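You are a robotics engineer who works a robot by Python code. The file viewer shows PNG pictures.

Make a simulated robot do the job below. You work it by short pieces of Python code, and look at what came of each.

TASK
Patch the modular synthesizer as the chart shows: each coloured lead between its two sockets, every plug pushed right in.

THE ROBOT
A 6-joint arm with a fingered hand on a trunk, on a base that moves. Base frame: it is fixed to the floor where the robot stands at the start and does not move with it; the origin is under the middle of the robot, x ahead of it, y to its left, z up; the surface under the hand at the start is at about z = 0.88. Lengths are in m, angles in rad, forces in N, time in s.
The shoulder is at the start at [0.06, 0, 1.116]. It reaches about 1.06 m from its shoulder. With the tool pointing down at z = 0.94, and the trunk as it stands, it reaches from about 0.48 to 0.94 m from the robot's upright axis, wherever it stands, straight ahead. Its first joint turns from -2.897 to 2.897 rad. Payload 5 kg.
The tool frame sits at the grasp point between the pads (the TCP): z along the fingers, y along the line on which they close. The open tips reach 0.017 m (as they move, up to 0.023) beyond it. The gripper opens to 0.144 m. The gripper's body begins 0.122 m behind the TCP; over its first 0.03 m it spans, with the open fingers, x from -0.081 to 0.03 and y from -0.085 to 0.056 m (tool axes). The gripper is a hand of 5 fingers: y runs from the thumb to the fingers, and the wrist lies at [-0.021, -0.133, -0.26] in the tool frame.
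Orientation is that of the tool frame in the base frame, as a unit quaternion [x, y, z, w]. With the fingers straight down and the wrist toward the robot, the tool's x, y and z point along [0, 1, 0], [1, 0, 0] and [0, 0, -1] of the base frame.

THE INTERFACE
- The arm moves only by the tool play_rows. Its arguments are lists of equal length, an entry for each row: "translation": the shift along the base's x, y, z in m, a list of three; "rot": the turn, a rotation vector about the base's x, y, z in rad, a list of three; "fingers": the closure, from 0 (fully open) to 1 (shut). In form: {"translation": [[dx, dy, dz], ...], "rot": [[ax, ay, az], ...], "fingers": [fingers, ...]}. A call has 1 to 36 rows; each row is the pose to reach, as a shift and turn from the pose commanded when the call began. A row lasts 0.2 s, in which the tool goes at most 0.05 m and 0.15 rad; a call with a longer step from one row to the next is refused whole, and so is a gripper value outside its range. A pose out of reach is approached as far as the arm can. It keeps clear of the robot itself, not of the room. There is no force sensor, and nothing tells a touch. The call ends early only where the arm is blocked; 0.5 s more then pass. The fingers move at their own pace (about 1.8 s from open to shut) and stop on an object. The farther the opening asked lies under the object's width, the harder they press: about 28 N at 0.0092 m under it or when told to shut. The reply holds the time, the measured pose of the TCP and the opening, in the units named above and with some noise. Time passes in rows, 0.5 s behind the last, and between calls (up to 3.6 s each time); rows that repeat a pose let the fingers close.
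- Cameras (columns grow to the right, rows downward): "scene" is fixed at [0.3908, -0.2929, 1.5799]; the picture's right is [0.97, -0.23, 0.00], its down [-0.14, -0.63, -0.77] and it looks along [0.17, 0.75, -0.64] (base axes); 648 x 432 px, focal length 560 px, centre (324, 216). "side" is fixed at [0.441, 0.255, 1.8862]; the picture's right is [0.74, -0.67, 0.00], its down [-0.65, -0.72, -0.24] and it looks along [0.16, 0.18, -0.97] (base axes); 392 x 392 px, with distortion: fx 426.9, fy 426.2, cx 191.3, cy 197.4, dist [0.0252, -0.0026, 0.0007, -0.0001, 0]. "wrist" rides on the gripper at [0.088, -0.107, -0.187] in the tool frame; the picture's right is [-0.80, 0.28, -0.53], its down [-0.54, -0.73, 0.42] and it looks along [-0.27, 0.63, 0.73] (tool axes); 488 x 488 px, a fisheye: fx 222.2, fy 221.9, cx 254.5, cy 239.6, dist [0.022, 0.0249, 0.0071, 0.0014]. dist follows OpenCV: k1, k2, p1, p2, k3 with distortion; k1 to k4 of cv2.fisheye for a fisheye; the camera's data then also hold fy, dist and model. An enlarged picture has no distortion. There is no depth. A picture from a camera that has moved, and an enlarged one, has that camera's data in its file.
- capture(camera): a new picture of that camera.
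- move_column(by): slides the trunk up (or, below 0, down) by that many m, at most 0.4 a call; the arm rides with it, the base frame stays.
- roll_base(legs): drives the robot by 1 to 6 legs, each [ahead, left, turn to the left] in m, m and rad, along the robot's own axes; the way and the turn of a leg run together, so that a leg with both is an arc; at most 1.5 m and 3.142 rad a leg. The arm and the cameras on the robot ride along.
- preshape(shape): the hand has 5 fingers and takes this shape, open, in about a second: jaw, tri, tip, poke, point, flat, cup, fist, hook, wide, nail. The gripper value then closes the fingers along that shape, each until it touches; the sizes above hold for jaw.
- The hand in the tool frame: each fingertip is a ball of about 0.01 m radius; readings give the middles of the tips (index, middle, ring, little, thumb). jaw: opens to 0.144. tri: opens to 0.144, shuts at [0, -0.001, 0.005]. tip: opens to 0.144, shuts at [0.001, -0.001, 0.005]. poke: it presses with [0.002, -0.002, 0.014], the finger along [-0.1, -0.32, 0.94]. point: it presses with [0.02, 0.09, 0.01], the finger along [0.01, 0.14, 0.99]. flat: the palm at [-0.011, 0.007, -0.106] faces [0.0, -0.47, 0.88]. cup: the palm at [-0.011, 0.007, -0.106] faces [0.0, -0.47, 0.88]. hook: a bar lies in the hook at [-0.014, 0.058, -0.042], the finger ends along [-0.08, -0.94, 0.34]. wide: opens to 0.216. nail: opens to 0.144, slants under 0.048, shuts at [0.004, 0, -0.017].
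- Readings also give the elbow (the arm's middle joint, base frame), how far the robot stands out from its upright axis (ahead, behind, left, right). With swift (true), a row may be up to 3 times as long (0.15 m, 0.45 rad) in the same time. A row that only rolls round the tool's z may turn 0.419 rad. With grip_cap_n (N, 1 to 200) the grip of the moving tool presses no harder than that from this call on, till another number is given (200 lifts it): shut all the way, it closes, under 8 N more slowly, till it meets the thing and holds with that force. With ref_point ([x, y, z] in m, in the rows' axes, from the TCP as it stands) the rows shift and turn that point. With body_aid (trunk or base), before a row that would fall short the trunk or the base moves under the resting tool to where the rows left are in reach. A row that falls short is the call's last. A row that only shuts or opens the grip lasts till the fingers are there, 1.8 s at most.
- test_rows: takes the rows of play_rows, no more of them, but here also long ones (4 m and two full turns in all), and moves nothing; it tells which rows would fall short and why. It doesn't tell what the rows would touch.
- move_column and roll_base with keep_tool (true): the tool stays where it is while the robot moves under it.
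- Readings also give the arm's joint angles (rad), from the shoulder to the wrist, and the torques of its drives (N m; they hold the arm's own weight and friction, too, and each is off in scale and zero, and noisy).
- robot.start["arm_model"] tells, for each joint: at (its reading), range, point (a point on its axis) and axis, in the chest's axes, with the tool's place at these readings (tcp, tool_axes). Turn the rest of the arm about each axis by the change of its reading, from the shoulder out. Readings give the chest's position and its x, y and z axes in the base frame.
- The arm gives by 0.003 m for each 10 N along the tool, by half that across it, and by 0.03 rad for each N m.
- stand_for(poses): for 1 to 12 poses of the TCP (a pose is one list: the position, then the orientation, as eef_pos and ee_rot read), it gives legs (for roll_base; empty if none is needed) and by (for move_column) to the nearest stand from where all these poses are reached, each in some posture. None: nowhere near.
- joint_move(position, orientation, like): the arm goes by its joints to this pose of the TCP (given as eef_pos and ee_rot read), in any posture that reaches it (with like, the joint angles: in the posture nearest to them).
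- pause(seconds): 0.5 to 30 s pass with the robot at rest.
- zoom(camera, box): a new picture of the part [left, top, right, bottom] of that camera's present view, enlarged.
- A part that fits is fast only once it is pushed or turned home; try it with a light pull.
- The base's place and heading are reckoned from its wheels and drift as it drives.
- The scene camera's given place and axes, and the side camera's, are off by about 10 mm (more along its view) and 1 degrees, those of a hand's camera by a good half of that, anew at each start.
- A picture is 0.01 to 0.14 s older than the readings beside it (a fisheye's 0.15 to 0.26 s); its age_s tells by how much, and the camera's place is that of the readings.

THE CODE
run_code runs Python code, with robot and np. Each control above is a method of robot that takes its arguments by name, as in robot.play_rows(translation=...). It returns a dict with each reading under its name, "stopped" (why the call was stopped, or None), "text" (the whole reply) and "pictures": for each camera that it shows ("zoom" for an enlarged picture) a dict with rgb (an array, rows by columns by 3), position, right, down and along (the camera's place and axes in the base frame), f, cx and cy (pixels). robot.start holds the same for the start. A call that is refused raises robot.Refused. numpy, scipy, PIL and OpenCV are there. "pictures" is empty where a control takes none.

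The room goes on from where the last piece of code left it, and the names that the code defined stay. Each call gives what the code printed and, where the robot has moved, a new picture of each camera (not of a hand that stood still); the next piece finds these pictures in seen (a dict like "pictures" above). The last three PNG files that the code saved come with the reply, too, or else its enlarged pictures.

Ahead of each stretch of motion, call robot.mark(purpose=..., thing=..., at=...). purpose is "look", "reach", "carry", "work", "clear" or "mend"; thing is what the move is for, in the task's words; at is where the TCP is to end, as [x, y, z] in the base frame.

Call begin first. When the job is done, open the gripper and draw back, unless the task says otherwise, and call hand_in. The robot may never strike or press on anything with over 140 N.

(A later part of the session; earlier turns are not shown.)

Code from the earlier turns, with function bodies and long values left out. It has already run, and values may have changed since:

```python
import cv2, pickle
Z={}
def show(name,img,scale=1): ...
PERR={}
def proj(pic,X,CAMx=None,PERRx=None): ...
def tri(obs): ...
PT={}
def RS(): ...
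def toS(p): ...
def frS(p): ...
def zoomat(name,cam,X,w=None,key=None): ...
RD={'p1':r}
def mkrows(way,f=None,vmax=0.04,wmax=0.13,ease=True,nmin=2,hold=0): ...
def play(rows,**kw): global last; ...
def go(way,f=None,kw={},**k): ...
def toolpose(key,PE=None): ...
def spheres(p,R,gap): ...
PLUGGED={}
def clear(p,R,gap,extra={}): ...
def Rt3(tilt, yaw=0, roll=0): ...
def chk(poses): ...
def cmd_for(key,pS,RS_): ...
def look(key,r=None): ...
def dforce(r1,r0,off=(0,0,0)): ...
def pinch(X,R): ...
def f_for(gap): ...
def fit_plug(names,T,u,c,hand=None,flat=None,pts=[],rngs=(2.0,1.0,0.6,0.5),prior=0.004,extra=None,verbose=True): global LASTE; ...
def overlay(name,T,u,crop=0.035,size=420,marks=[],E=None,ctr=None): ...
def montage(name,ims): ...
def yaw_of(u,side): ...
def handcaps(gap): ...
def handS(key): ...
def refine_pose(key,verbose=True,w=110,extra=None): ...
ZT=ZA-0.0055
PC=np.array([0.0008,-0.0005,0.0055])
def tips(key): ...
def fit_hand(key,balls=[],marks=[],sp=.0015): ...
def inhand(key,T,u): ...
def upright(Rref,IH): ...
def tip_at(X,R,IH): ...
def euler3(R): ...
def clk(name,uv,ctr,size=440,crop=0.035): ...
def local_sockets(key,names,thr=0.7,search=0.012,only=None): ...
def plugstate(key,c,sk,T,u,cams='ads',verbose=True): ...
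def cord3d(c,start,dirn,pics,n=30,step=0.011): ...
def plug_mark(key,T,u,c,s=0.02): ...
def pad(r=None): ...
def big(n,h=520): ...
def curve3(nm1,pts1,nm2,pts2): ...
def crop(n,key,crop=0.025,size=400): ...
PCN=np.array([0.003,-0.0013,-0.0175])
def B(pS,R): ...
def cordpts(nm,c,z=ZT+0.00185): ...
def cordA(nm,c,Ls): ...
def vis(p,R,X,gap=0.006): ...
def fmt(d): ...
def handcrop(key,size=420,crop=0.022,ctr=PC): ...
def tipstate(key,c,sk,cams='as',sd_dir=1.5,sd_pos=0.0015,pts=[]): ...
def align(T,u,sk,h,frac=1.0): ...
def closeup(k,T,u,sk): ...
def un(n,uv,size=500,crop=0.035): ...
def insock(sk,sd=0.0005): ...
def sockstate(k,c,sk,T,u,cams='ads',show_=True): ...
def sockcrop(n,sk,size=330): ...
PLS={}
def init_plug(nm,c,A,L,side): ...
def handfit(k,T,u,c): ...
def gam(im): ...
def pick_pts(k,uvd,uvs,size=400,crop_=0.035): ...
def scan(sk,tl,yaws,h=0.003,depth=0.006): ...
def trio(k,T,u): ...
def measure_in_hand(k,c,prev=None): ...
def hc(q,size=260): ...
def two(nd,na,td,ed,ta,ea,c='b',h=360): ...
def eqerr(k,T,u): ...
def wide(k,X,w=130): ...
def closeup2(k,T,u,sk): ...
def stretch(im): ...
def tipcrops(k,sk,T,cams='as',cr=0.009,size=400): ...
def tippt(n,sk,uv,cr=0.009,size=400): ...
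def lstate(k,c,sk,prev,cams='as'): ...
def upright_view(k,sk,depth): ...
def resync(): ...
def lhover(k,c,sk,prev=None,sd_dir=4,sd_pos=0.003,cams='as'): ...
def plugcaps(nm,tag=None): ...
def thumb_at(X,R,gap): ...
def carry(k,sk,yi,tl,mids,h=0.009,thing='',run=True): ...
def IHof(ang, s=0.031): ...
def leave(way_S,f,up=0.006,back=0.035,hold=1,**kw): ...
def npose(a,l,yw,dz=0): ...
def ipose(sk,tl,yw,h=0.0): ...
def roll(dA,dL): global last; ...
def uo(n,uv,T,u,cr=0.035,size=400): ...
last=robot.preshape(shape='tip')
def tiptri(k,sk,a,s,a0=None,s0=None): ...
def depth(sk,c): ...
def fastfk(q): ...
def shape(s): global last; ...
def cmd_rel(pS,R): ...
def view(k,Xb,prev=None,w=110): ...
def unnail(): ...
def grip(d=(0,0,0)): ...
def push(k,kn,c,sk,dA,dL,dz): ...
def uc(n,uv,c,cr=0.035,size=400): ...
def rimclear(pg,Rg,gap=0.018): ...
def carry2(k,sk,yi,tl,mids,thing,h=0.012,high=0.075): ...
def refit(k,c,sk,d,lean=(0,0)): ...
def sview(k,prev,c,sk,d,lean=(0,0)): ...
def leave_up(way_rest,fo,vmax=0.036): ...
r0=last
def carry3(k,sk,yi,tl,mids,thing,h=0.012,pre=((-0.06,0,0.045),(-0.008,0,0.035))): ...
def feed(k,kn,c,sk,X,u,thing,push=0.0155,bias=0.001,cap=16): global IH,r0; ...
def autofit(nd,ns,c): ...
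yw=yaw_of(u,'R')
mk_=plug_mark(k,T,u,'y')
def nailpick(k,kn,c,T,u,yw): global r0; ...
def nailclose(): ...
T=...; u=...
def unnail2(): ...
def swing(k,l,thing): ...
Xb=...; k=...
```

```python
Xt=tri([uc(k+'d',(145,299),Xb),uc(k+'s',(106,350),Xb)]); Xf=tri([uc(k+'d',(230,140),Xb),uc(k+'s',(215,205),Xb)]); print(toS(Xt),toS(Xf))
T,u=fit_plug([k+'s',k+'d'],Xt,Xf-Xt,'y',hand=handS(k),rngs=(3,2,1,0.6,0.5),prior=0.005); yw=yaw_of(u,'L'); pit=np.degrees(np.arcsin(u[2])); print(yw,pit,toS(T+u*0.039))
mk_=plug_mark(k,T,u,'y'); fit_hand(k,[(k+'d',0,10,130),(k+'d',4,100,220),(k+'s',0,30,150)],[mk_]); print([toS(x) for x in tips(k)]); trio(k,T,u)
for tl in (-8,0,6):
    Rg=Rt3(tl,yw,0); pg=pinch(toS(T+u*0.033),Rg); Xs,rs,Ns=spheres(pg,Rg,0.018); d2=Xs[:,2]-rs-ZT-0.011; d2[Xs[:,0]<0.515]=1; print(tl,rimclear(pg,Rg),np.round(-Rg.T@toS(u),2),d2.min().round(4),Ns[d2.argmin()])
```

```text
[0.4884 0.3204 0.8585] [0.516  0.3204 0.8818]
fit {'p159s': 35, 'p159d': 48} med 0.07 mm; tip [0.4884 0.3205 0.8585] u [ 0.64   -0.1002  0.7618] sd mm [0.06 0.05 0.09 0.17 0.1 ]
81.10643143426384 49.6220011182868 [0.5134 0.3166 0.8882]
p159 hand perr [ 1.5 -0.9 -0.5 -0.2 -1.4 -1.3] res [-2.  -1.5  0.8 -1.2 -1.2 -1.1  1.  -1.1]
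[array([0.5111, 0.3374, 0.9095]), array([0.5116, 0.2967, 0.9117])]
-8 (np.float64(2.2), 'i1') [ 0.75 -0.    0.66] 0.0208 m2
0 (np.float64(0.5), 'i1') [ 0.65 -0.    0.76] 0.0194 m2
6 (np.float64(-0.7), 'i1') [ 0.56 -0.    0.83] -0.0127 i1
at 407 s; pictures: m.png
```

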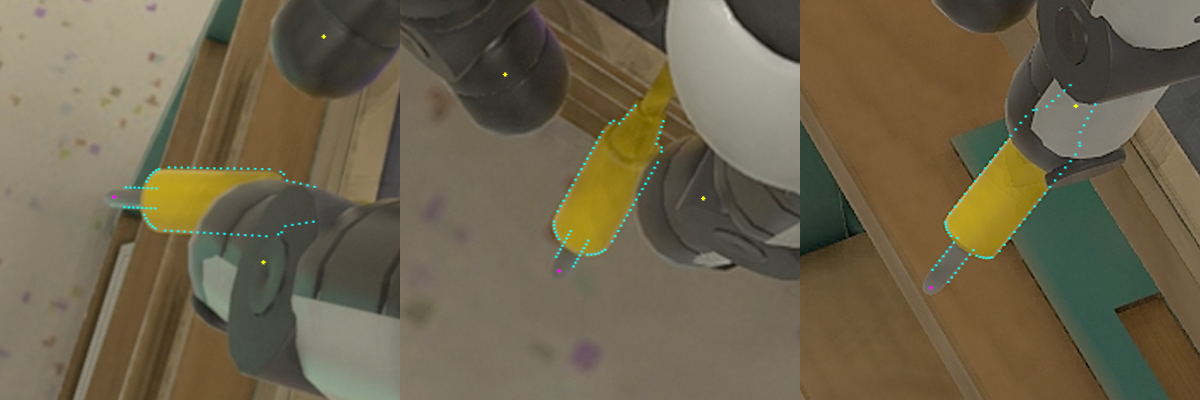

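```python
print(k,T,u,toS(T),toS(u),yw,PC,PCN)
print(PLUGGED); print({n:np.round(toS(v),4) for n,v in PT.items()})
print(last['text'])
from PIL import Image
for c_ in ['scene','side','wrist']:
    p=robot.capture(camera=c_)['pictures'][c_]; Image.fromarray(p['rgb']).resize((p['rgb'].shape[1]*2,p['rgb'].shape[0]*2),Image.LANCZOS).save(c_+'_now.png')
```

```text
p159 [0.3842 0.4401 0.8585] [0.6434 0.0758 0.7618] [0.4884 0.3205 0.8585] [ 0.64   -0.1002  0.7618] 81.10643143426384 [ 0.0008 -0.0005  0.0055] [ 0.003  -0.0013 -0.0175]
{'PITCHo': 'r', 'TPITCH': 'r', 'FSOUND': 'b', 'RAMP': 'b', 'SINE': 'g', 'CUTOFF': 'g', 'LOW': 'o', 'ASOUND': 'o', 'GATEo': 'y'}
{'ASOUND': array([0.8281, 0.0274, 0.9413]), 'CLOCK': array([0.8282, 0.3597, 0.9414]), 'CURVE': array([0.7883, 0.1504, 0.9413]), 'CUTOFF': array([0.8282, 0.0643, 0.9413]), 'FSOUND': array([0.8282, 0.0971, 0.9413]), 'GATEo': array([0.7884, 0.3432, 0.9413]), 'HIGH': array([0.7883, 0.0643, 0.9412]), 'LEVEL': array([ 0.8281, -0.0055,  0.9413]), 'LINE': array([0.7883, 0.0109, 0.9412]), 'LOW': array([0.7883, 0.0972, 0.9413]), 'PITCHo': array([0.7883, 0.3761, 0.9414]), 'PULSE': array([0.7883, 0.2735, 0.9414]), 'RAMP': array([0.7884, 0.3064, 0.9413]), 'SGATE': array([0.8281, 0.1504, 0.9414]), 'SINE': array([0.7883, 0.2366, 0.9414]), 'SQUARE': array([0.7883, 0.2037, 0.9414]), 'TPITCH': array([0.8281, 0.2899, 0.9414]), 'bLe': array([0.6281, 0.3511, 0.8967]), 'bLt': array([0.6275, 0.4008, 0.8963]), 'bRe': array([0.6324, 0.0283, 0.897 ]), 'bRt': array([ 0.633 , -0.0209,  0.8972]), 'gLe': array([0.6058, 0.3449, 0.8966]), 'gLt': array([0.606 , 0.394 , 0.8964]), 'gRe': array([0.6017, 0.0216, 0.8972]), 'gRt': array([ 0.6016, -0.0275,  0.8972]), 'oLe': array([0.6627, 0.3358, 0.8972]), 'oLt': array([0.6588, 0.385 , 0.8965]), 'oRe': array([0.6885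, 0.0138, 0.8971]), 'oRt': array([ 0.6923, -0.035 ,  0.8972]), 'pLe': array([0.5408, 0.3423, 0.8969]), 'pLt': array([0.5398, 0.3916, 0.8971]), 'pRe': array([0.5453, 0.0194, 0.8971]), 'pRt': array([ 0.5462, -0.0297,  0.8973]), 'rLe': array([0.7221, 0.3454, 0.8971]), 'rLt': array([0.7223, 0.3948, 0.8969]), 'rRe': array([0.7194, 0.0227, 0.8973]), 'rRt': array([ 0.7192, -0.0267,  0.8973]), 'yLe': array([0.5789, 0.3411, 0.8972]), 'yLt': array([0.5792, 0.3904, 0.8968]), 'yRe': array([0.5786, 0.0181, 0.8973]), 'yRt': array([ 0.579 , -0.0308,  0.8973]), 'rimFL': array([0.524 , 0.4142, 0.8939])}
clock: 407.0
eef_pos: [0.4067, 0.4447, 0.9172]
ee_rot: [-0.115, 0.979, -0.019, -0.168]
opening: 0.0175
shape: tip
fingertips: [[0.0012, 0.0196, 0.0064], [-0.0137, -0.0044, -0.0677], [-0.0352, -0.0097, -0.0786], [-0.052, -0.0121, -0.0871], [0.0, -0.021, 0.0036]]
joint angles: [-0.323, 0.012, 0.0, 1.616, -0.068, 2.164, -2.082]
joint torques: [-1.2, -12.69, -1.36, -19.27, 2.27, 2.67, 0.09]
elbow: [0.1503, 0.2078, 1.1393]
joints allow a turn about the tool's z of: [2.793, -0.524]
trunk travel left (down, up): [-0.195, 0.395]
robot x, y, heading: [0.0536, 0.1972, 0.0]
stands out: [0.558, 0.319, 0.325, 0.319]
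chest position: [0.0498, 0.1939, 0.786]
chest axes: [[1.0, -0.0011, -0.0007], [0.0011, 1.0, -0.001], [0.0007, 0.0009, 1.0]]
at 407 s; pictures: scene_now.png, side_now.png, wrist_now.png
```

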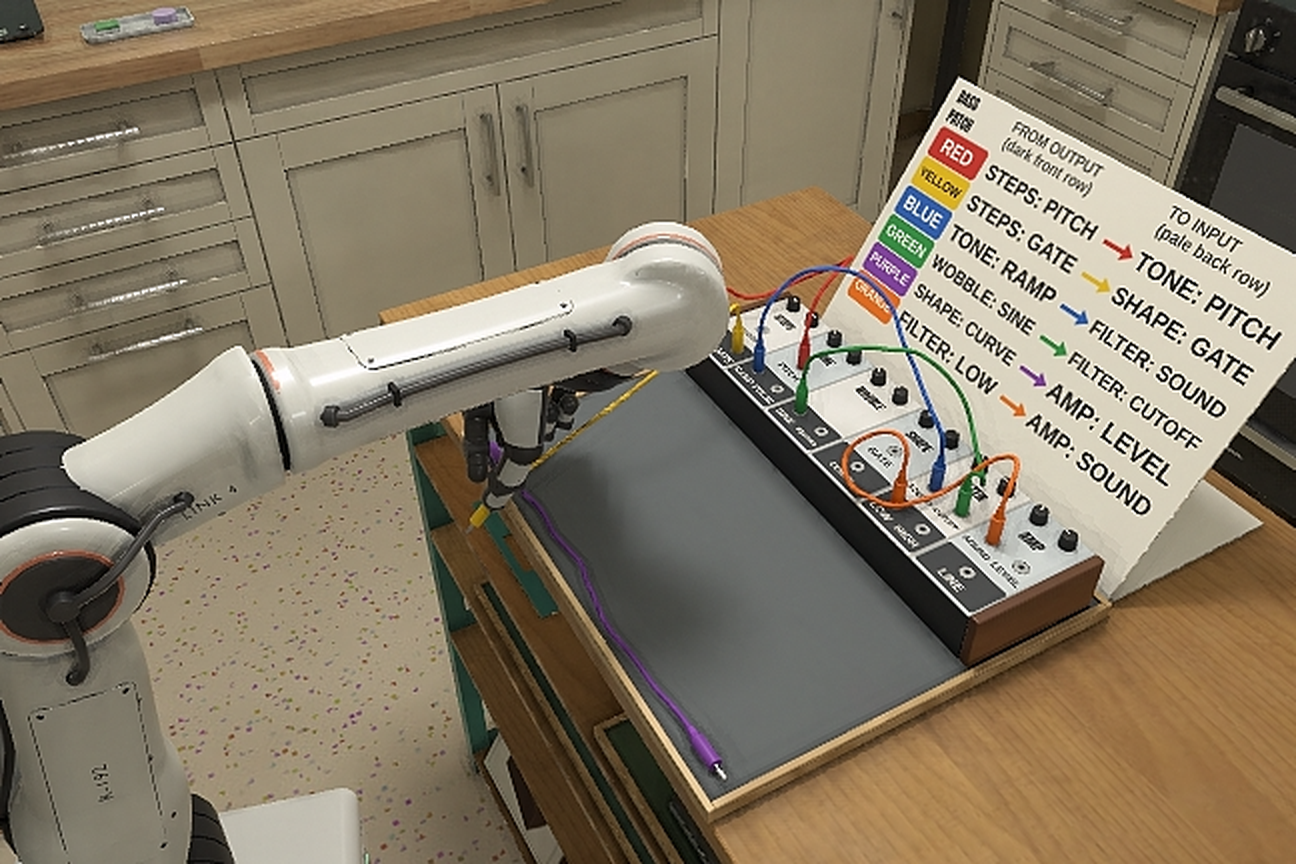

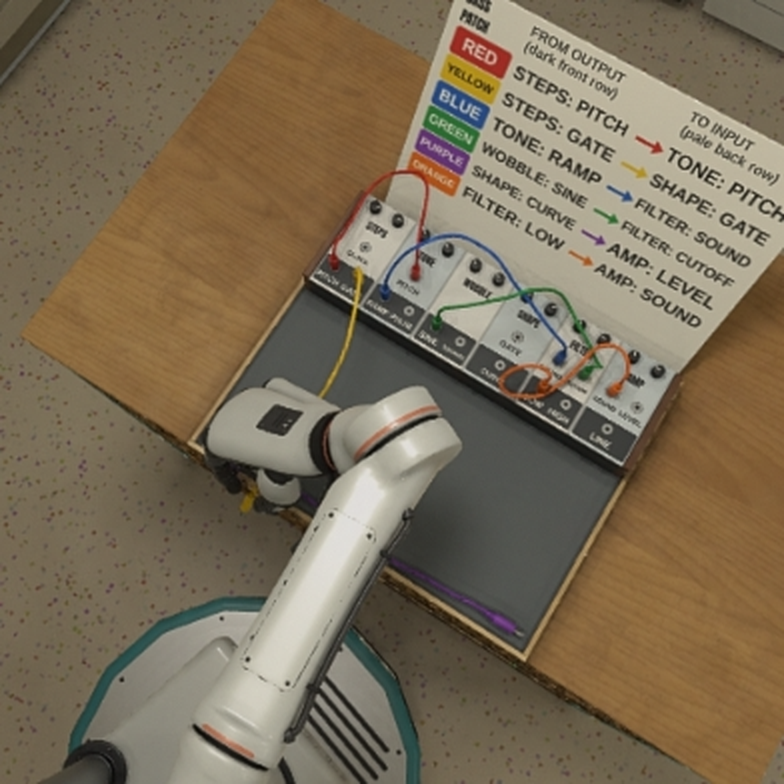

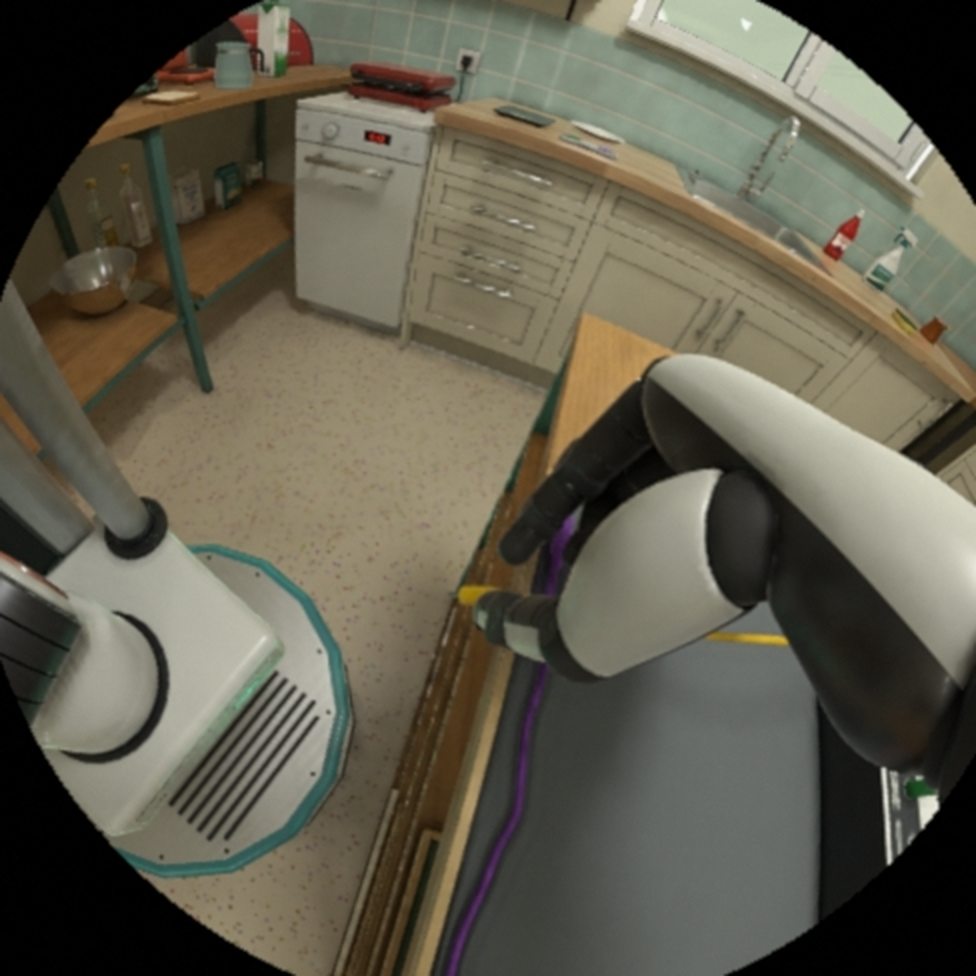

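```python
Ts,us=toS(T),toS(u)
for tl in (-4,-8,-12):
  for s_ in (0.031,0.0325):
    Rg=Rt3(tl,81,0); X=Ts+us*s_; pg=pinch(X,Rg); print(tl,s_,np.round(X,4),rimclear(pg,Rg,0.018),rimclear(pg,Rg,0.008),np.round(Rg.T@us,3),np.degrees(np.arctan2(-(Rg.T@us)[2],-(Rg.T@us)[0])))
print([toS(x) for x in tips(k)])
trio(k,T,u)
```

```text
-4 0.031 [0.5082 0.3174 0.8821] (np.float64(2.4), 'i1') (np.float64(3.0), 'i1') [-0.699  0.001 -0.715] 45.62204990261746
-4 0.0325 [0.5092 0.3172 0.8832] (np.float64(1.6), 'i1') (np.float64(2.2), 'i1') [-0.699  0.001 -0.715] 45.62204990261746
-8 0.031 [0.5082 0.3174 0.8821] (np.float64(3.3), 'i1') (np.float64(3.9), 'i1') [-0.748  0.001 -0.664] 41.62204990261746
-8 0.0325 [0.5092 0.3172 0.8832] (np.float64(2.4), 'i1') (np.float64(3.0), 'i1') [-0.748  0.001 -0.664] 41.62204990261746
-12 0.031 [0.5082 0.3174 0.8821] (np.float64(4.1), 'i1') (np.float64(4.8), 'i1') [-0.792  0.001 -0.61 ] 37.62204990261746
-12 0.0325 [0.5092 0.3172 0.8832] (np.float64(3.1), 'i1') (np.float64(3.8), 'i1') [-0.792  0.001 -0.61 ] 37.62204990261746
[array([0.5111, 0.3374, 0.9095]), array([0.5116, 0.2967, 0.9117])]
at 407 s; pictures: m.png
```

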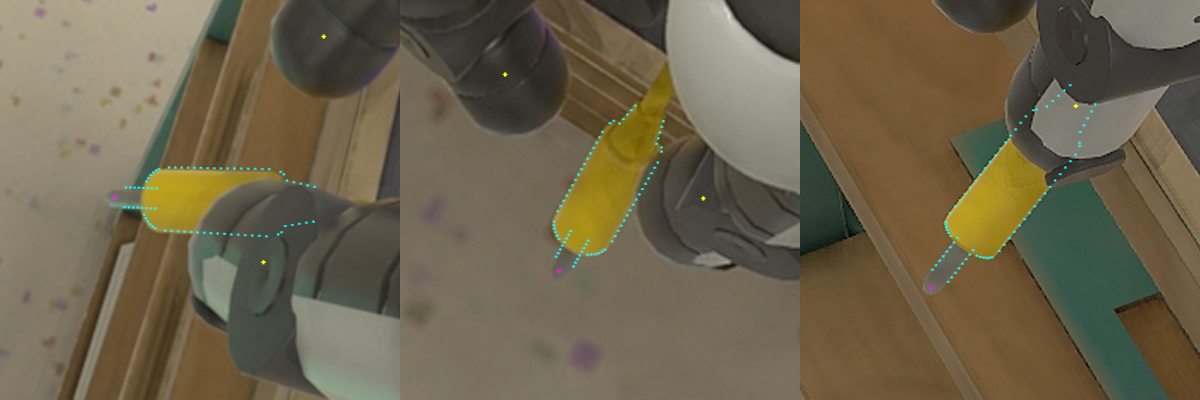

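```python
Rg=Rt3(-8,81,0); X=Ts+us*0.032; pg=pinch(X,Rg)
Rm=Rt3(2,83,0); pm=pinch(X+[-0.003,0,0.012],Rm)
print(rimclear(pm,Rm),rimclear(pg,Rg),fmt(clear(pg,Rg,0.018,plugcaps('pL'))))
w=[cmd_for(k,pm,Rm),cmd_for(k,pg,Rg)]
robot.mark(purpose='reach',thing='second plug of the yellow lead',at=[float(x) for x in w[-1][0]])
r0=last; go(w,hold=1); print(dforce(last,r0,PC)[0])
kp=k; k='p160'; view(k,T+u*0.026,prev=kp)
T2,u2=fit_plug([k+'d',k+'s'],T,u,'y',hand=handS(k),rngs=(3,2,1,0.6,0.5))
mk_=plug_mark(k,T2,u2,'y'); fit_hand(k,[],[mk_]); eqerr(k,T2,u2); trio(k,T2,u2)
```

```text
(np.float64(6.9), 'i1') (np.float64(2.7), 'i1') synth:183.3(l2) tray:-2.8(i20) knob:289.8(l2) PITCHo:209.1(l2) TPITCH:249.1(l2) FSOUND:327.3(l20) RAMP:207.4(l2) SINE:226.2(l2) CUTOFF:347.0(palm) LOW:296.3(l20) ASOUND:367.5(palm) GATEo:205.6(l2) pLb:13.9(i1) pLp:27.6(i1) pLr:16.0(i1)
t 408.8 S [0.5059 0.3189 0.8883] err mm [-1.  -0.5 -0.7] rot err [ 0.003  0.005 -0.003] open 0.0175 tips [0.0012, 0.0196, 0.0064] [0.0, -0.021, 0.0036]
[-9.2994 -3.5335  6.1046]
fit {'p160d': 0, 'p160s': 12} med 0.02 mm; tip [0.4891 0.3217 0.858 ] u [ 0.6157 -0.1557  0.7725] sd mm [0.27 2.87 2.8  1.32 0.64]
p160 hand perr [ 2.3 -2.  -0.1 -1.3 -1.3 -1.5] res [0.1 0.3]
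s 0.0316 outward 0.5 mm, toward index 1.5 mm, skew -7.4
at 409 s; pictures: scene, wrist, side, m.png
```

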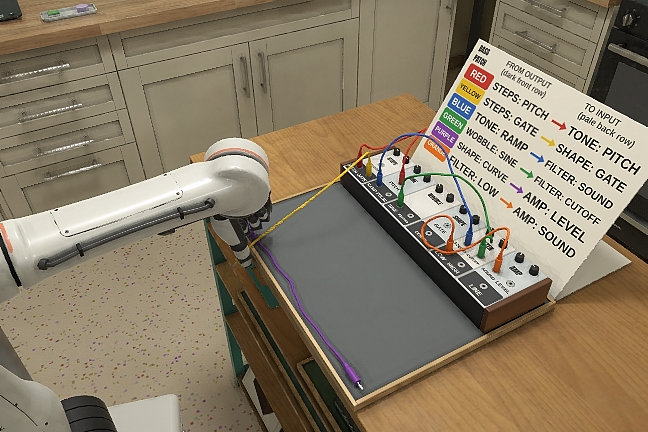

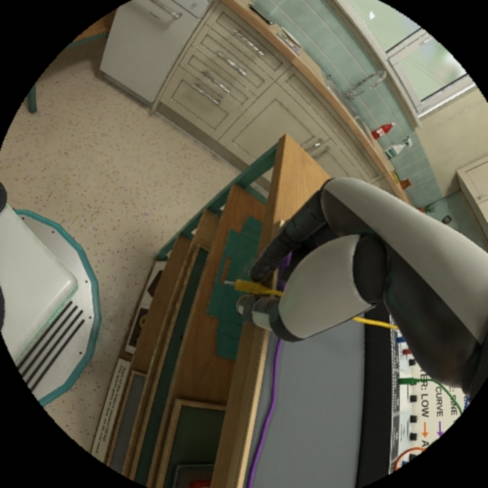

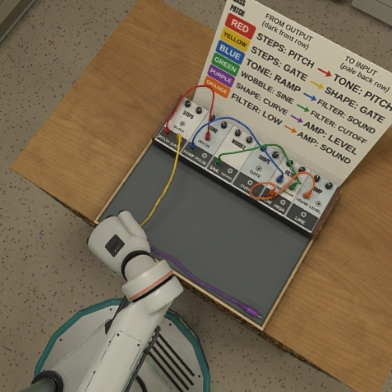

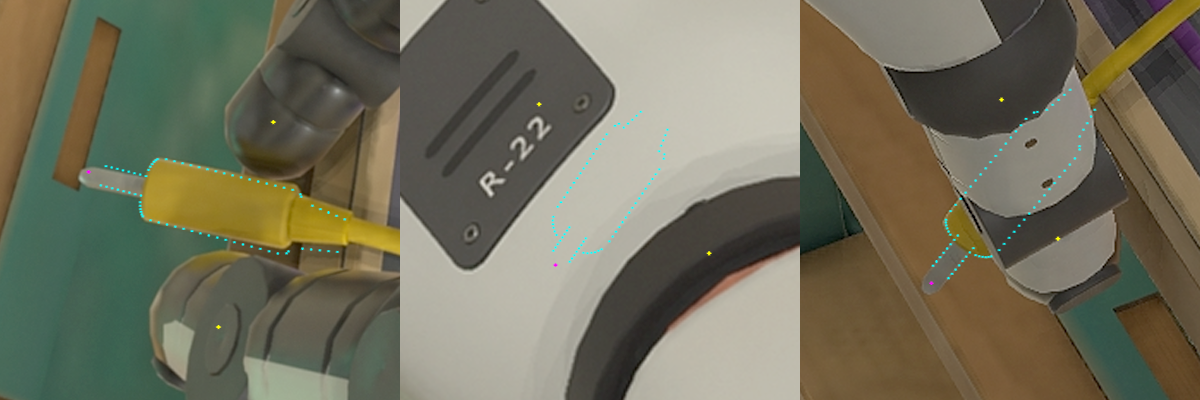

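```python
PERR[k]=PERR[kp].copy(); mk_=plug_mark(k,T,u,'y'); fit_hand(k,[],[mk_]); v,n_,y_=eqerr(k,T,u); trio(k,T,u); print([toS(x) for x in tips(k)])
```

```text
p160 hand perr [ 2.2 -2.  -0.2 -1.3 -1.3 -1.5] res [0.1 0.3]
s 0.0314 outward 0.4 mm, toward index 2.0 mm, skew -4.0
[array([0.5106, 0.3356, 0.8812]), array([0.505 , 0.2954, 0.8843])]
at 409 s; pictures: m.png
```

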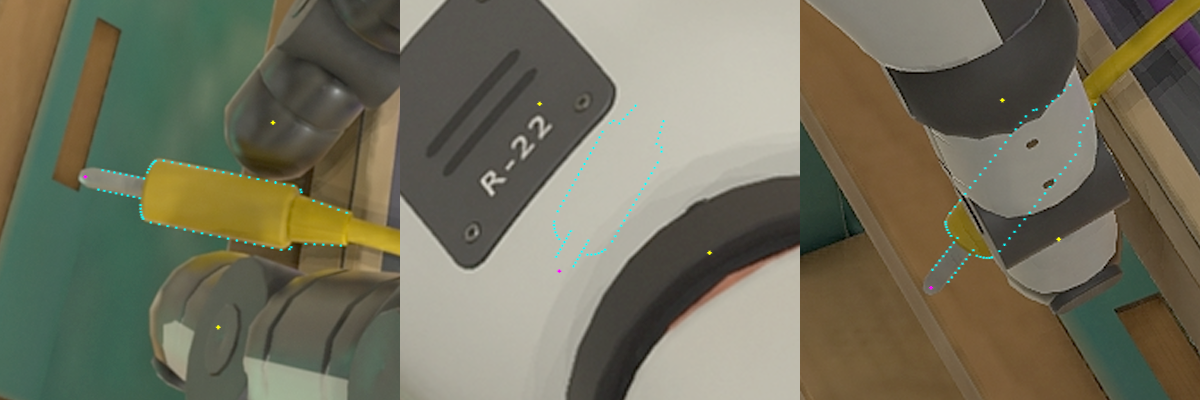

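```python
grip(toS(y_*0.0015+n_*0.0003))
kp=k; k='p161'; view(k,T+u*0.026,prev=kp)
T2,u2=fit_plug([k+'a',k+'s'],T,u,'y',hand=handS(k),rngs=(3,2,1,0.6,0.5),prior=0.002); eqerr(k,T2,u2); trio(k,T2,u2); IH=inhand(k,T2,u2); print(IH,np.degrees(np.arctan2(-IH[1][2],-IH[1][0])))
```

```text
t 410.3 S [0.5059 0.3194 0.8884] err mm [-1.4 -1.6 -0.3] rot err [ 0.003  0.005 -0.003] open 0.0073 tips [0.0017, 0.0114, 0.0057] [-0.0001, -0.0153, 0.0036]
pad 0.0267
fit {'p161a': 39, 'p161s': 15} med 0.04 mm; tip [0.4887 0.3166 0.8588] u [ 0.6451 -0.033   0.7634] sd mm [0.13 0.16 0.23 0.56 0.07]
s 0.0307 outward 1.4 mm, toward index 1.2 mm, skew -2.1
(array([ 0.0223, -0.0028,  0.0275]), array([-0.7358,  0.0655, -0.674 ])) 42.48846826234913
at 410 s; pictures: scene, wrist, side, m.png
```

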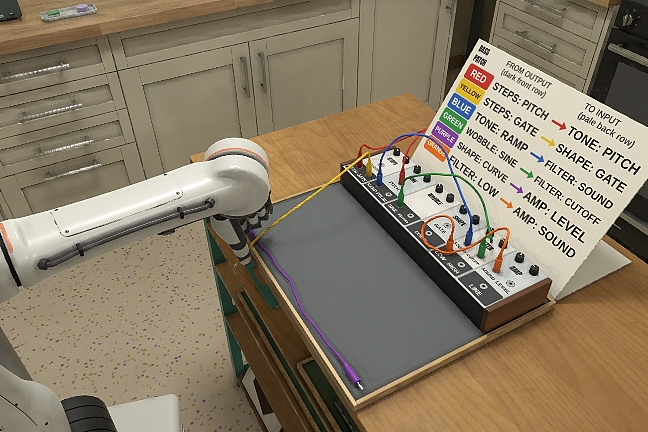

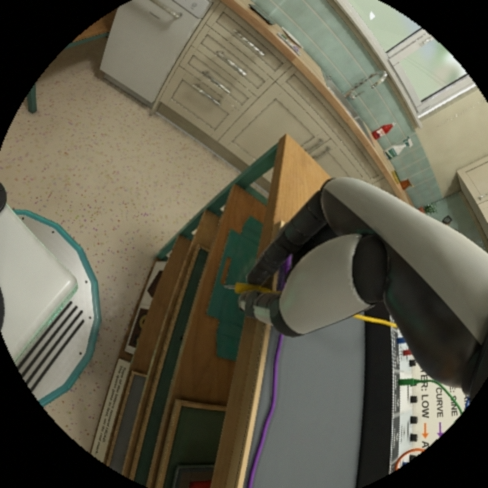

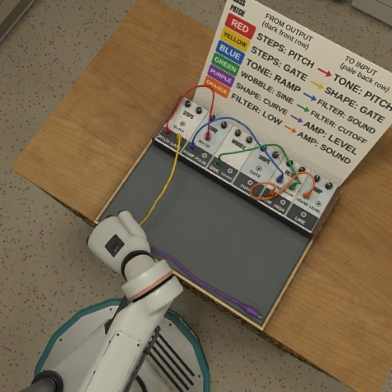

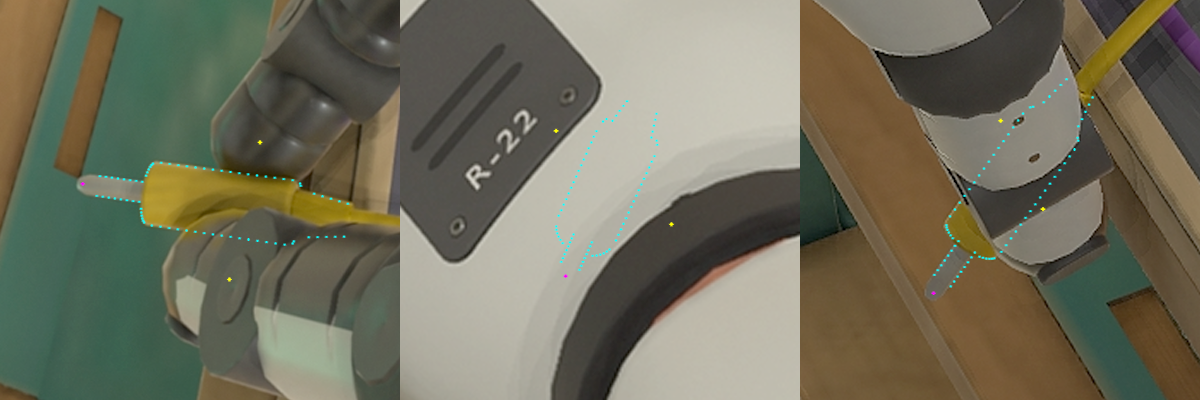

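```python
r=robot.capture(camera='wrist'); print(r['text'][:600])
for kk in list(RD.keys())[-70:]:
    r_=RD[kk]
    if r_['shape']=='tip' and pad(r_)<0.031: print(kk,r_['opening'],pad(r_),r_['fingertips'][0],r_['fingertips'][4])
p=robot.zoom(camera='wrist',box=[205,250,287,332])['pictures']['zoom']; show('m',gam(p['rgb']))
```

```text
taken
p95 0.0 0.0236 [0.002, 0.0109, 0.0059] [-0.0063, -0.0127, 0.0047]
p96 0.0 0.0227 [0.002, 0.0109, 0.0059] [-0.0084, -0.0118, 0.0042]
p97 0.0 0.0223 [0.0014, 0.0095, 0.0065] [-0.0031, -0.0128, 0.0052]
p103 0.0037 0.0255 [0.0016, 0.0119, 0.006] [-0.0005, -0.0136, 0.0049]
p106 0.0071 0.0278 [0.0008, 0.0136, 0.0062] [-0.0001, -0.0142, 0.0046]
p107 0.0069 0.0278 [0.0008, 0.0136, 0.0062] [-0.0001, -0.0142, 0.0046]
p108 0.0069 0.0278 [0.0008, 0.0136, 0.0062] [-0.0001, -0.0142, 0.0046]
p109 0.0069 0.0276 [0.0008, 0.0136, 0.0062] [-0.0014, -0.014, 0.0042]
p110 0.0072 0.0262 [0.0008, 0.0127, 0.006] [-0.0015, -0.0135, 0.0042]
p118 0.0055 0.0277 [0.0019, 0.0124, 0.0061] [0.0002, -0.0153, 0.0044]
p119 0.0055 0.0277 [0.0019, 0.0124, 0.0061] [0.0002, -0.0153, 0.0044]
p120 0.0055 0.0277 [0.0019, 0.0124, 0.0061] [0.0002, -0.0153, 0.0044]
p121 0.0055 0.0268 [0.0019, 0.0124, 0.0061] [-0.0005, -0.0144, 0.0039]
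p122 0.0036 0.0252 [0.0029, 0.0123, 0.0058] [-0.0044, -0.0129, 0.0036]
p123 0.0036 0.0252 [0.0029, 0.0123, 0.0058] [-0.0044, -0.0129, 0.0036]
p124 0.003 0.0245 [0.0028, 0.013, 0.0068] [-0.0037, -0.0115, 0.003]
p129 0.0069 0.028 [0.0011, 0.0126, 0.0061] [-0.0003, -0.0154, 0.0047]
p130 0.0074 0.0277 [0.0011, 0.0126, 0.0061] [0.0014, -0.0151, 0.004]
p131 0.0078 0.0271 [0.0011, 0.0126, 0.0061] [0.0002, -0.0145, 0.0038]
p131b 0.0095 0.0253 [0.0033, 0.0124, 0.0048] [-0.0002, -0.0129, 0.0029]
p132 0.009 0.026 [0.0013, 0.0131, 0.0051] [-0.0002, -0.0129, 0.0029]
p140 0.009 0.0286 [0.0022, 0.0116, 0.0051] [0.0009, -0.017, 0.0039]
p141 0.0047 0.0281 [0.001, 0.0131, 0.0069] [0.0003, -0.015, 0.0033]
p142 0.0037 0.0268 [0.0012, 0.0118, 0.0064] [0.0003, -0.015, 0.0033]
p143 0.0026 0.0277 [0.0017, 0.0123, 0.0059] [-0.0011, -0.0154, 0.0047]
p143b 0.0009 0.0212 [0.0077, 0.0102, 0.0071] [-0.0062, -0.011, 0.0026]
p144 0.0011 0.0244 [0.002, 0.0118, 0.0077] [0.0001, -0.0126, 0.0044]
p145 0.0015 0.0252 [0.0017, 0.0122, 0.0062] [-0.0018, -0.013, 0.0049]
p146 0.0016 0.0259 [0.0017, 0.0122, 0.0062] [-0.0038, -0.0137, 0.0047]
p147 0.0016 0.0245 [0.0032, 0.0107, 0.0061] [-0.0058, -0.0138, 0.0037]
p150 0.0003 0.0184 [0.0018, 0.009, 0.0056] [-0.0006, -0.0094, 0.0041]
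p153 0.0096 0.0279 [0.0021, 0.0133, 0.0055] [0.0003, -0.0146, 0.0051]
p154 0.0096 0.0279 [0.0021, 0.0133, 0.0055] [0.0003, -0.0146, 0.0051]
p155 0.0096 0.0268 [0.0002, 0.0122, 0.0054] [0.0003, -0.0146, 0.0051]
p155b 0.0077 0.026 [0.0002, 0.0122, 0.0054] [-0.0021, -0.0138, 0.0027]
p161 0.0073 0.0267 [0.0017, 0.0114, 0.0057] [-0.0001, -0.0153, 0.0036]
at 410 s; pictures: m.png
```

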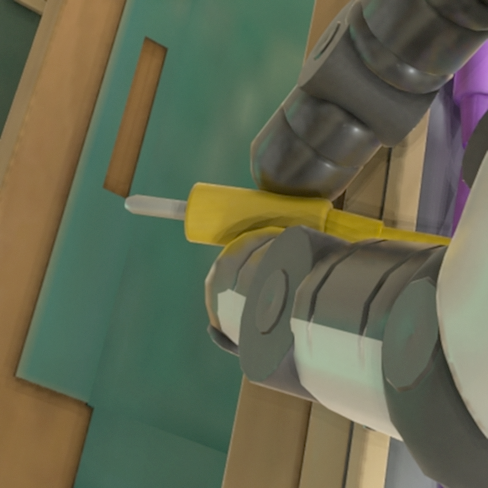

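```python
T,u=T2,u2
scan('SGATE',-47.5,[20,35,45,55,65,75,90])
zoomat('c_s','scene',PT['SGATE']+[0,0,0.04],w=200); zoomat('c_d','side',PT['SGATE']+[0,0,0.04],w=130)
show('m',gam(Z['c_s']['rgb'])); show('m2',cv2.resize(gam(Z['c_d']['rgb']),None,fx=1.6,fy=1.6))
```

```text
20 s:7.0(t10) d:-7.0(t10) a:17.0(t10) | synth:13.0(t10) knob:20.4(i1) maxA 0.87 [-0.51  0.1   1.49 -1.06  0.91 -0.25] 0.0 0.087
35 s:4.0(t10) d:-5.0(t1) a:17.0(t10) | synth:13.0(t10) knob:24.2(i1) maxA 0.859 [-0.41  0.    1.61 -0.63  0.63 -0.63] 0.0 0.065
45 s:3.0(t10) d:-3.0(t1) a:17.0(t10) | synth:13.0(t10) maxA 0.853 [-0.32 -0.03  1.65 -0.16  0.55 -1.13] 0.0 0.057
55 s:3.0(t10) d:-1.0(t1) a:17.0(t10) | synth:13.0(t10) maxA 0.848 [-0.23 -0.03  1.65  0.29  0.62 -1.69] 0.0 0.063
65 s:3.0(t1) d:-3.0(r1) a:17.0(t10) | synth:13.0(t10) LOW:20.9(t2) maxA 0.845 [-0.14 -0.01  1.62  0.54  0.8  -2.12] 0.0 0.079
75 s:1.0(t1) d:-9.0(r1) a:17.0(t10) | synth:13.0(t10) FSOUND:22.6(t1) LOW:15.3(t2) maxA 0.842 [-0.06  0.05  1.56  0.63  1.03 -2.42] 0.0 0.094
90 s:-27.0(body) d:-18.0(body) a:17.0(t10) | synth:13.0(t10) FSOUND:16.4(t1) LOW:8.2(t2) maxA 0.838 [ 0.03  0.18  1.41  0.61  1.39 -2.76] 0.0 0.099
at 410 s; pictures: m.png, m2.png
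```

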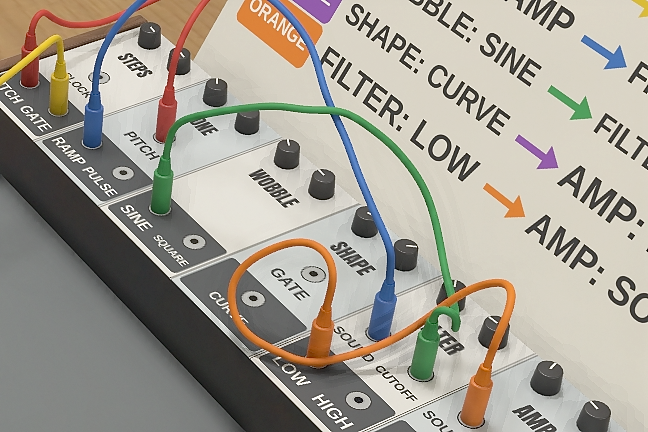

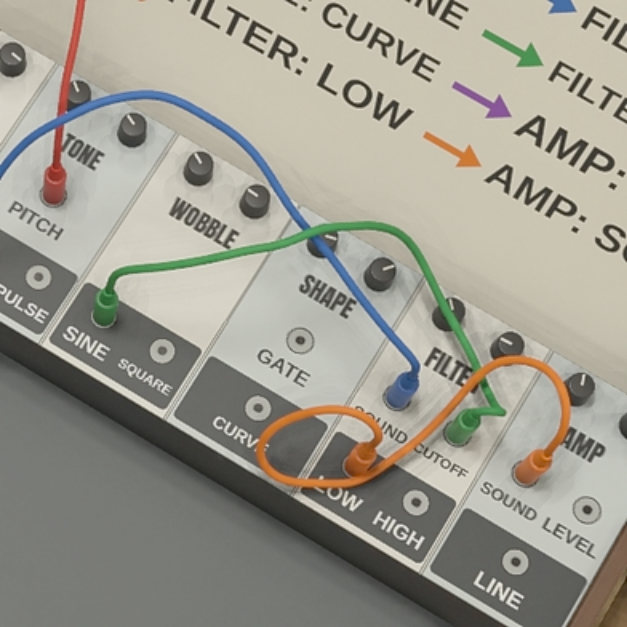

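```python
CD={}
for c_,sk_ in (('g','SINE'),('o','LOW'),('b','FSOUND')):
    P_=cord3d(c_,PT[sk_]+[0,0,0.036],np.array([0,0,1.]),['c_s','c_d'],n=29 if c_!='b' else 16); CD[c_]=toS(P_); print(c_); print(np.round(toS(P_)[::2],3))
ims=[]
for nm in ('c_s','c_d'):
    im=gam(Z[nm]['rgb']).copy()
    for c_,P_ in CD.items():
        for q in proj(nm,frS(P_)): cv2.circle(im,(int(q[0]),int(q[1])),2,(255,0,255),-1)
    ims.append(cv2.resize(im,(int(im.shape[1]*432/im.shape[0]),432)))
montage('m',ims)
for y_ in (35,45,55,65):
    Ri=upright(Rt3(-47.5,y_,0),IH); pe=tip_at(toS(PT['SGATE'])-[0,0,0.01],Ri,IH); Xs,rs,Ns=spheres(pe,Ri,0.006)
    out=[]
    for c_,P_ in CD.items():
        D=np.linalg.norm(Xs[:,None]-P_[None],axis=2)-rs[:,None]-0.002; i,j=np.unravel_index(D.argmin(),D.shape); out.append((c_,round(D.min()*1000),Ns[i],j))
    print(y_,out)
```

```text
g
[[0.788 0.237 0.977]
 [0.79  0.235 0.999]
 [0.797 0.221 1.014]
 [0.807 0.204 1.025]
 [0.819 0.188 1.032]
 [0.834 0.172 1.035]
 [0.851 0.159 1.03 ]
 [0.864 0.147 1.017]
 [0.875 0.137 1.001]
 [0.881 0.126 0.983]
 [0.884 0.118 0.963]
 [0.887 0.111 0.942]
 [0.897 0.115 0.924]
 [0.91  0.126 0.91 ]
 [0.921 0.138 0.896]]
o
[[ 0.788  0.097  0.977]
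 [ 0.786  0.096  0.999]
 [ 0.778  0.098  1.019]
 [ 0.761  0.096  1.033]
 [ 0.741  0.091  1.041]
 [ 0.723  0.082  1.05 ]
 [ 0.707  0.071  1.059]
 [ 0.692  0.058  1.069]
 [ 0.678  0.045  1.08 ]
 [ 0.666  0.031  1.092]
 [ 0.654  0.017  1.104]
 [ 0.643  0.004  1.118]
 [ 0.632 -0.009  1.131]
 [ 0.621 -0.022  1.146]
 [ 0.61  -0.033  1.161]]
b
[[0.828 0.097 0.977]
 [0.823 0.098 0.999]
 [0.813 0.099 1.018]
 [0.804 0.101 1.038]
 [0.795 0.103 1.058]
 [0.786 0.103 1.078]
 [0.777 0.105 1.098]
 [0.767 0.104 1.118]
 [0.759 0.105 1.138]]
35 [('g', -8, 'r2', np.int64(9)), ('o', 39, 't1', np.int64(0)), ('b', 38, 't10', np.int64(0))]
45 [('g', -11, 'r2', np.int64(9)), ('o', 33, 't1', np.int64(0)), ('b', 36, 't10', np.int64(0))]
55 [('g', -10, 'r2', np.int64(9)), ('o', 27, 't1', np.int64(0)), ('b', 33, 't1', np.int64(0))]
65 [('g', -10, 'm3', np.int64(6)), ('o', 21, 't2', np.int64(1)), ('b', 30, 't1', np.int64(0))]
at 410 s; pictures: m.png
```

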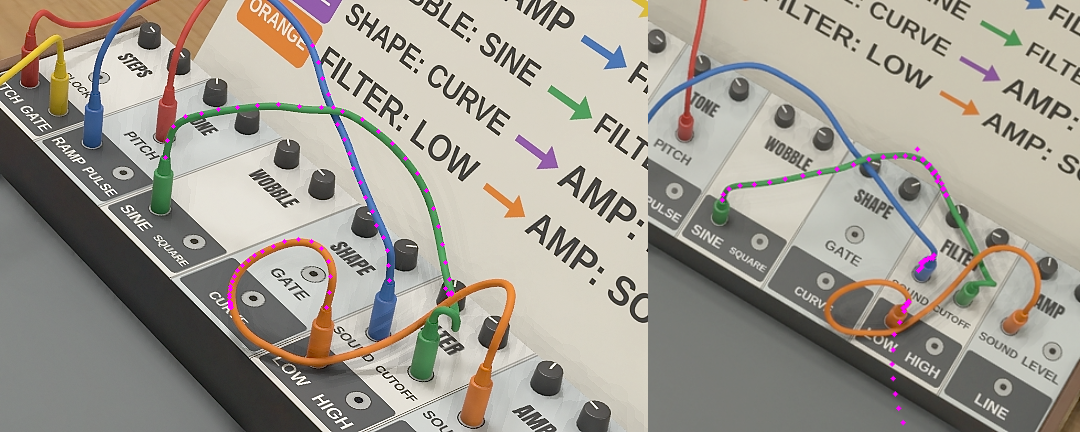

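```python
p_,R_=toolpose(k); pS=toS(p_); RS_=RS().T@R_
mids=[(pS+[0.001,0,0.022],RS_),(pS+[0.022,-0.008,0.068],Rt3(-14,78,0)),(np.array([0.65,0.24,1.015]),Rt3(-34,62,0))]
ok=carry3(k,'SGATE',52,-47.5,mids,'second plug of the yellow lead',h=0.011,pre=((-0.065,0.025,0.04),(-0.01,0.004,0.02)))
if ok:
    kp=k; k='p162'; T,u=lhover(k,'y','SGATE',None,cams='as')
```

```text
[0.509 0.317 0.911] [-0.37 -0.36  1.93  0.14  1.57 -1.89] err 0.0 sv 0.116
[0.53  0.309 0.957] [-0.37 -0.39  1.84  0.11  1.54 -1.84] err 0.0 sv 0.112
[0.65  0.24  1.015] [-0.36 -0.33  1.73  0.03  1.12 -1.59] err 0.0 sv 0.091
[0.759 0.179 1.028] [-0.32 -0.2   1.7  -0.01  0.7  -1.4 ] err 0.0 sv 0.065
[0.814 0.158 1.008] [-0.26 -0.06  1.61  0.1   0.66 -1.5 ] err 0.0 sv 0.065
[0.824 0.154 0.988] [-0.26 -0.03  1.63  0.15  0.61 -1.53] err 0.0 sv 0.062
tray:19.6(i20)





every row is in reach
t 414.0 S [0.8236 0.1556 0.9887] err mm [-0.5 -2.7  1.4] rot err [-0.001 -0.001 -0.004] open 0.0073 tips [0.0017, 0.0114, 0.0057] [-0.0001, -0.0153, 0.0036]
pad 0.0267
SGATE 0.76; CURVE 0.91; p162 hand perr [-1.   0.5  0.1  0.8 -1.9 -0.8] res []
fit {'p162a': 36, 'p162s': 17} med 0.06 mm; tip [0.8283 0.1537 0.9521] u [0.007  0.0128 0.9999] sd mm [0.18 0.04 0.08 0.19 0.17]
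tip-socket mm [ 0.19  3.3  10.77] predicted [-0.84  3.87 11.04] lean deg [0.4 0.7]
s 0.0309 outward 2.7 mm, toward index 1.8 mm, skew -1.2
at 414 s; pictures: scene, wrist, side, m.png, m2.png
```

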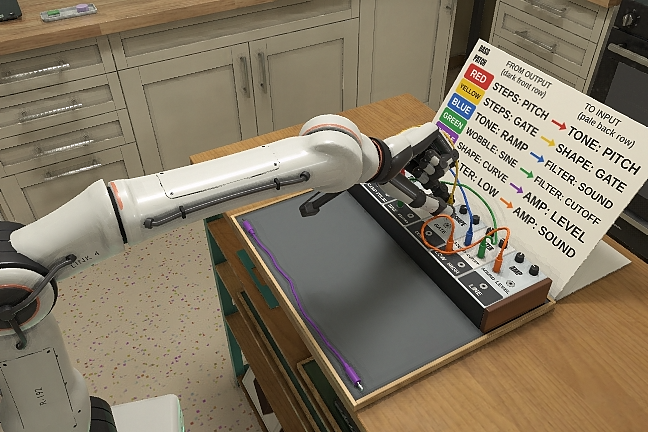

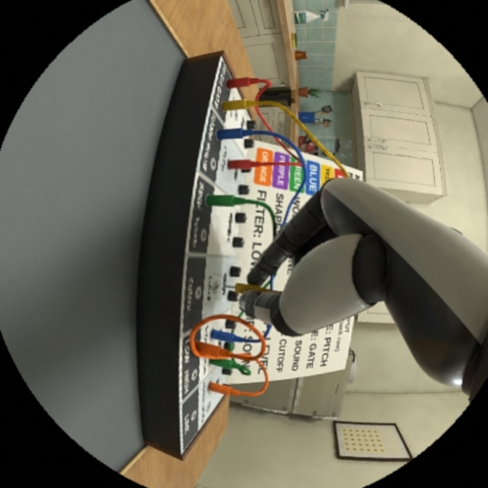

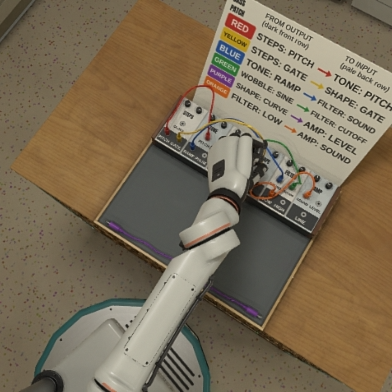

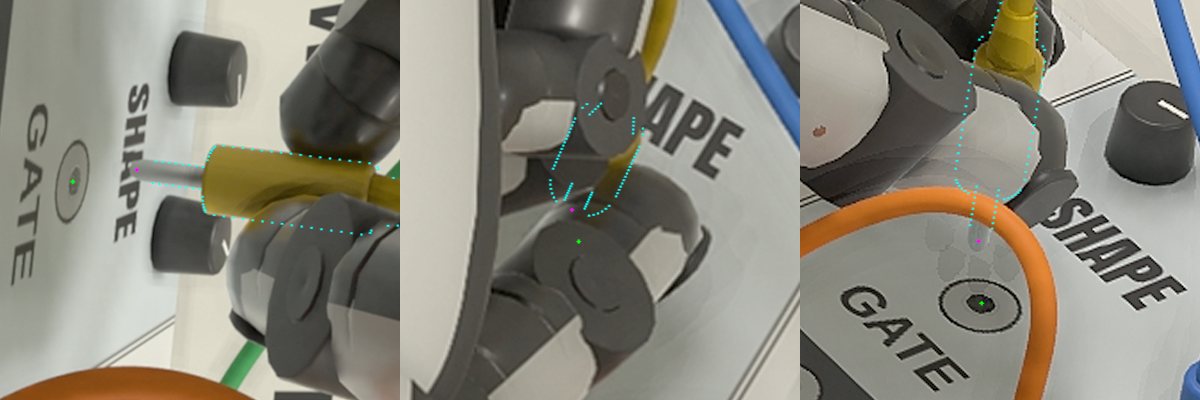

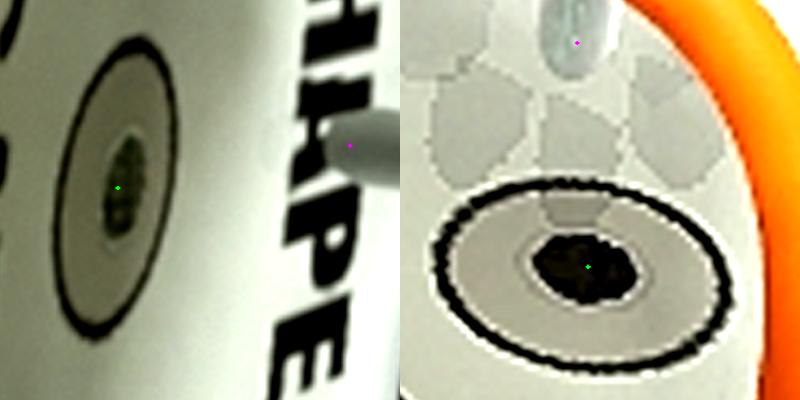

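```python
X=tiptri(k,'SGATE',(323,141),(171,70),(121,187),(185,268))
go([align(T,u,'SGATE',0.0035)],nmin=3,hold=1)
kp=k; k='p163'; T,u=lhover(k,'y','SGATE',kp,cams='as')
```

```text
tip [0.22 3.25 9.29] reproj [-0.1  0. ] [ 0.  -0.1]
t 415.0 S [0.8232 0.1538 0.9797] err mm [-0.3 -0.8 -0.4] rot err [ 0.004 -0.001 -0.002] open 0.0073 tips [0.0017, 0.0114, 0.0057] [-0.0001, -0.0153, 0.0036]
SGATE 0.73; CURVE 0.91; p163 hand perr [-0.4  0.5 -0.2  0.6 -1.1 -1.5] res []
fit {'p163a': 37, 'p163s': 17} med 0.06 mm; tip [0.8283 0.1509 0.9444] u [ 0.0035 -0.0071  1.    ] sd mm [0.16 0.04 0.08 0.22 0.19]
tip-socket mm [0.16 0.5  3.  ] predicted [-0.63  0.96  3.31] lean deg [ 0.2 -0.4]
s 0.0310 outward 2.6 mm, toward index 1.7 mm, skew -1.3
at 415 s; pictures: scene, wrist, side, m.png, m2.png
```

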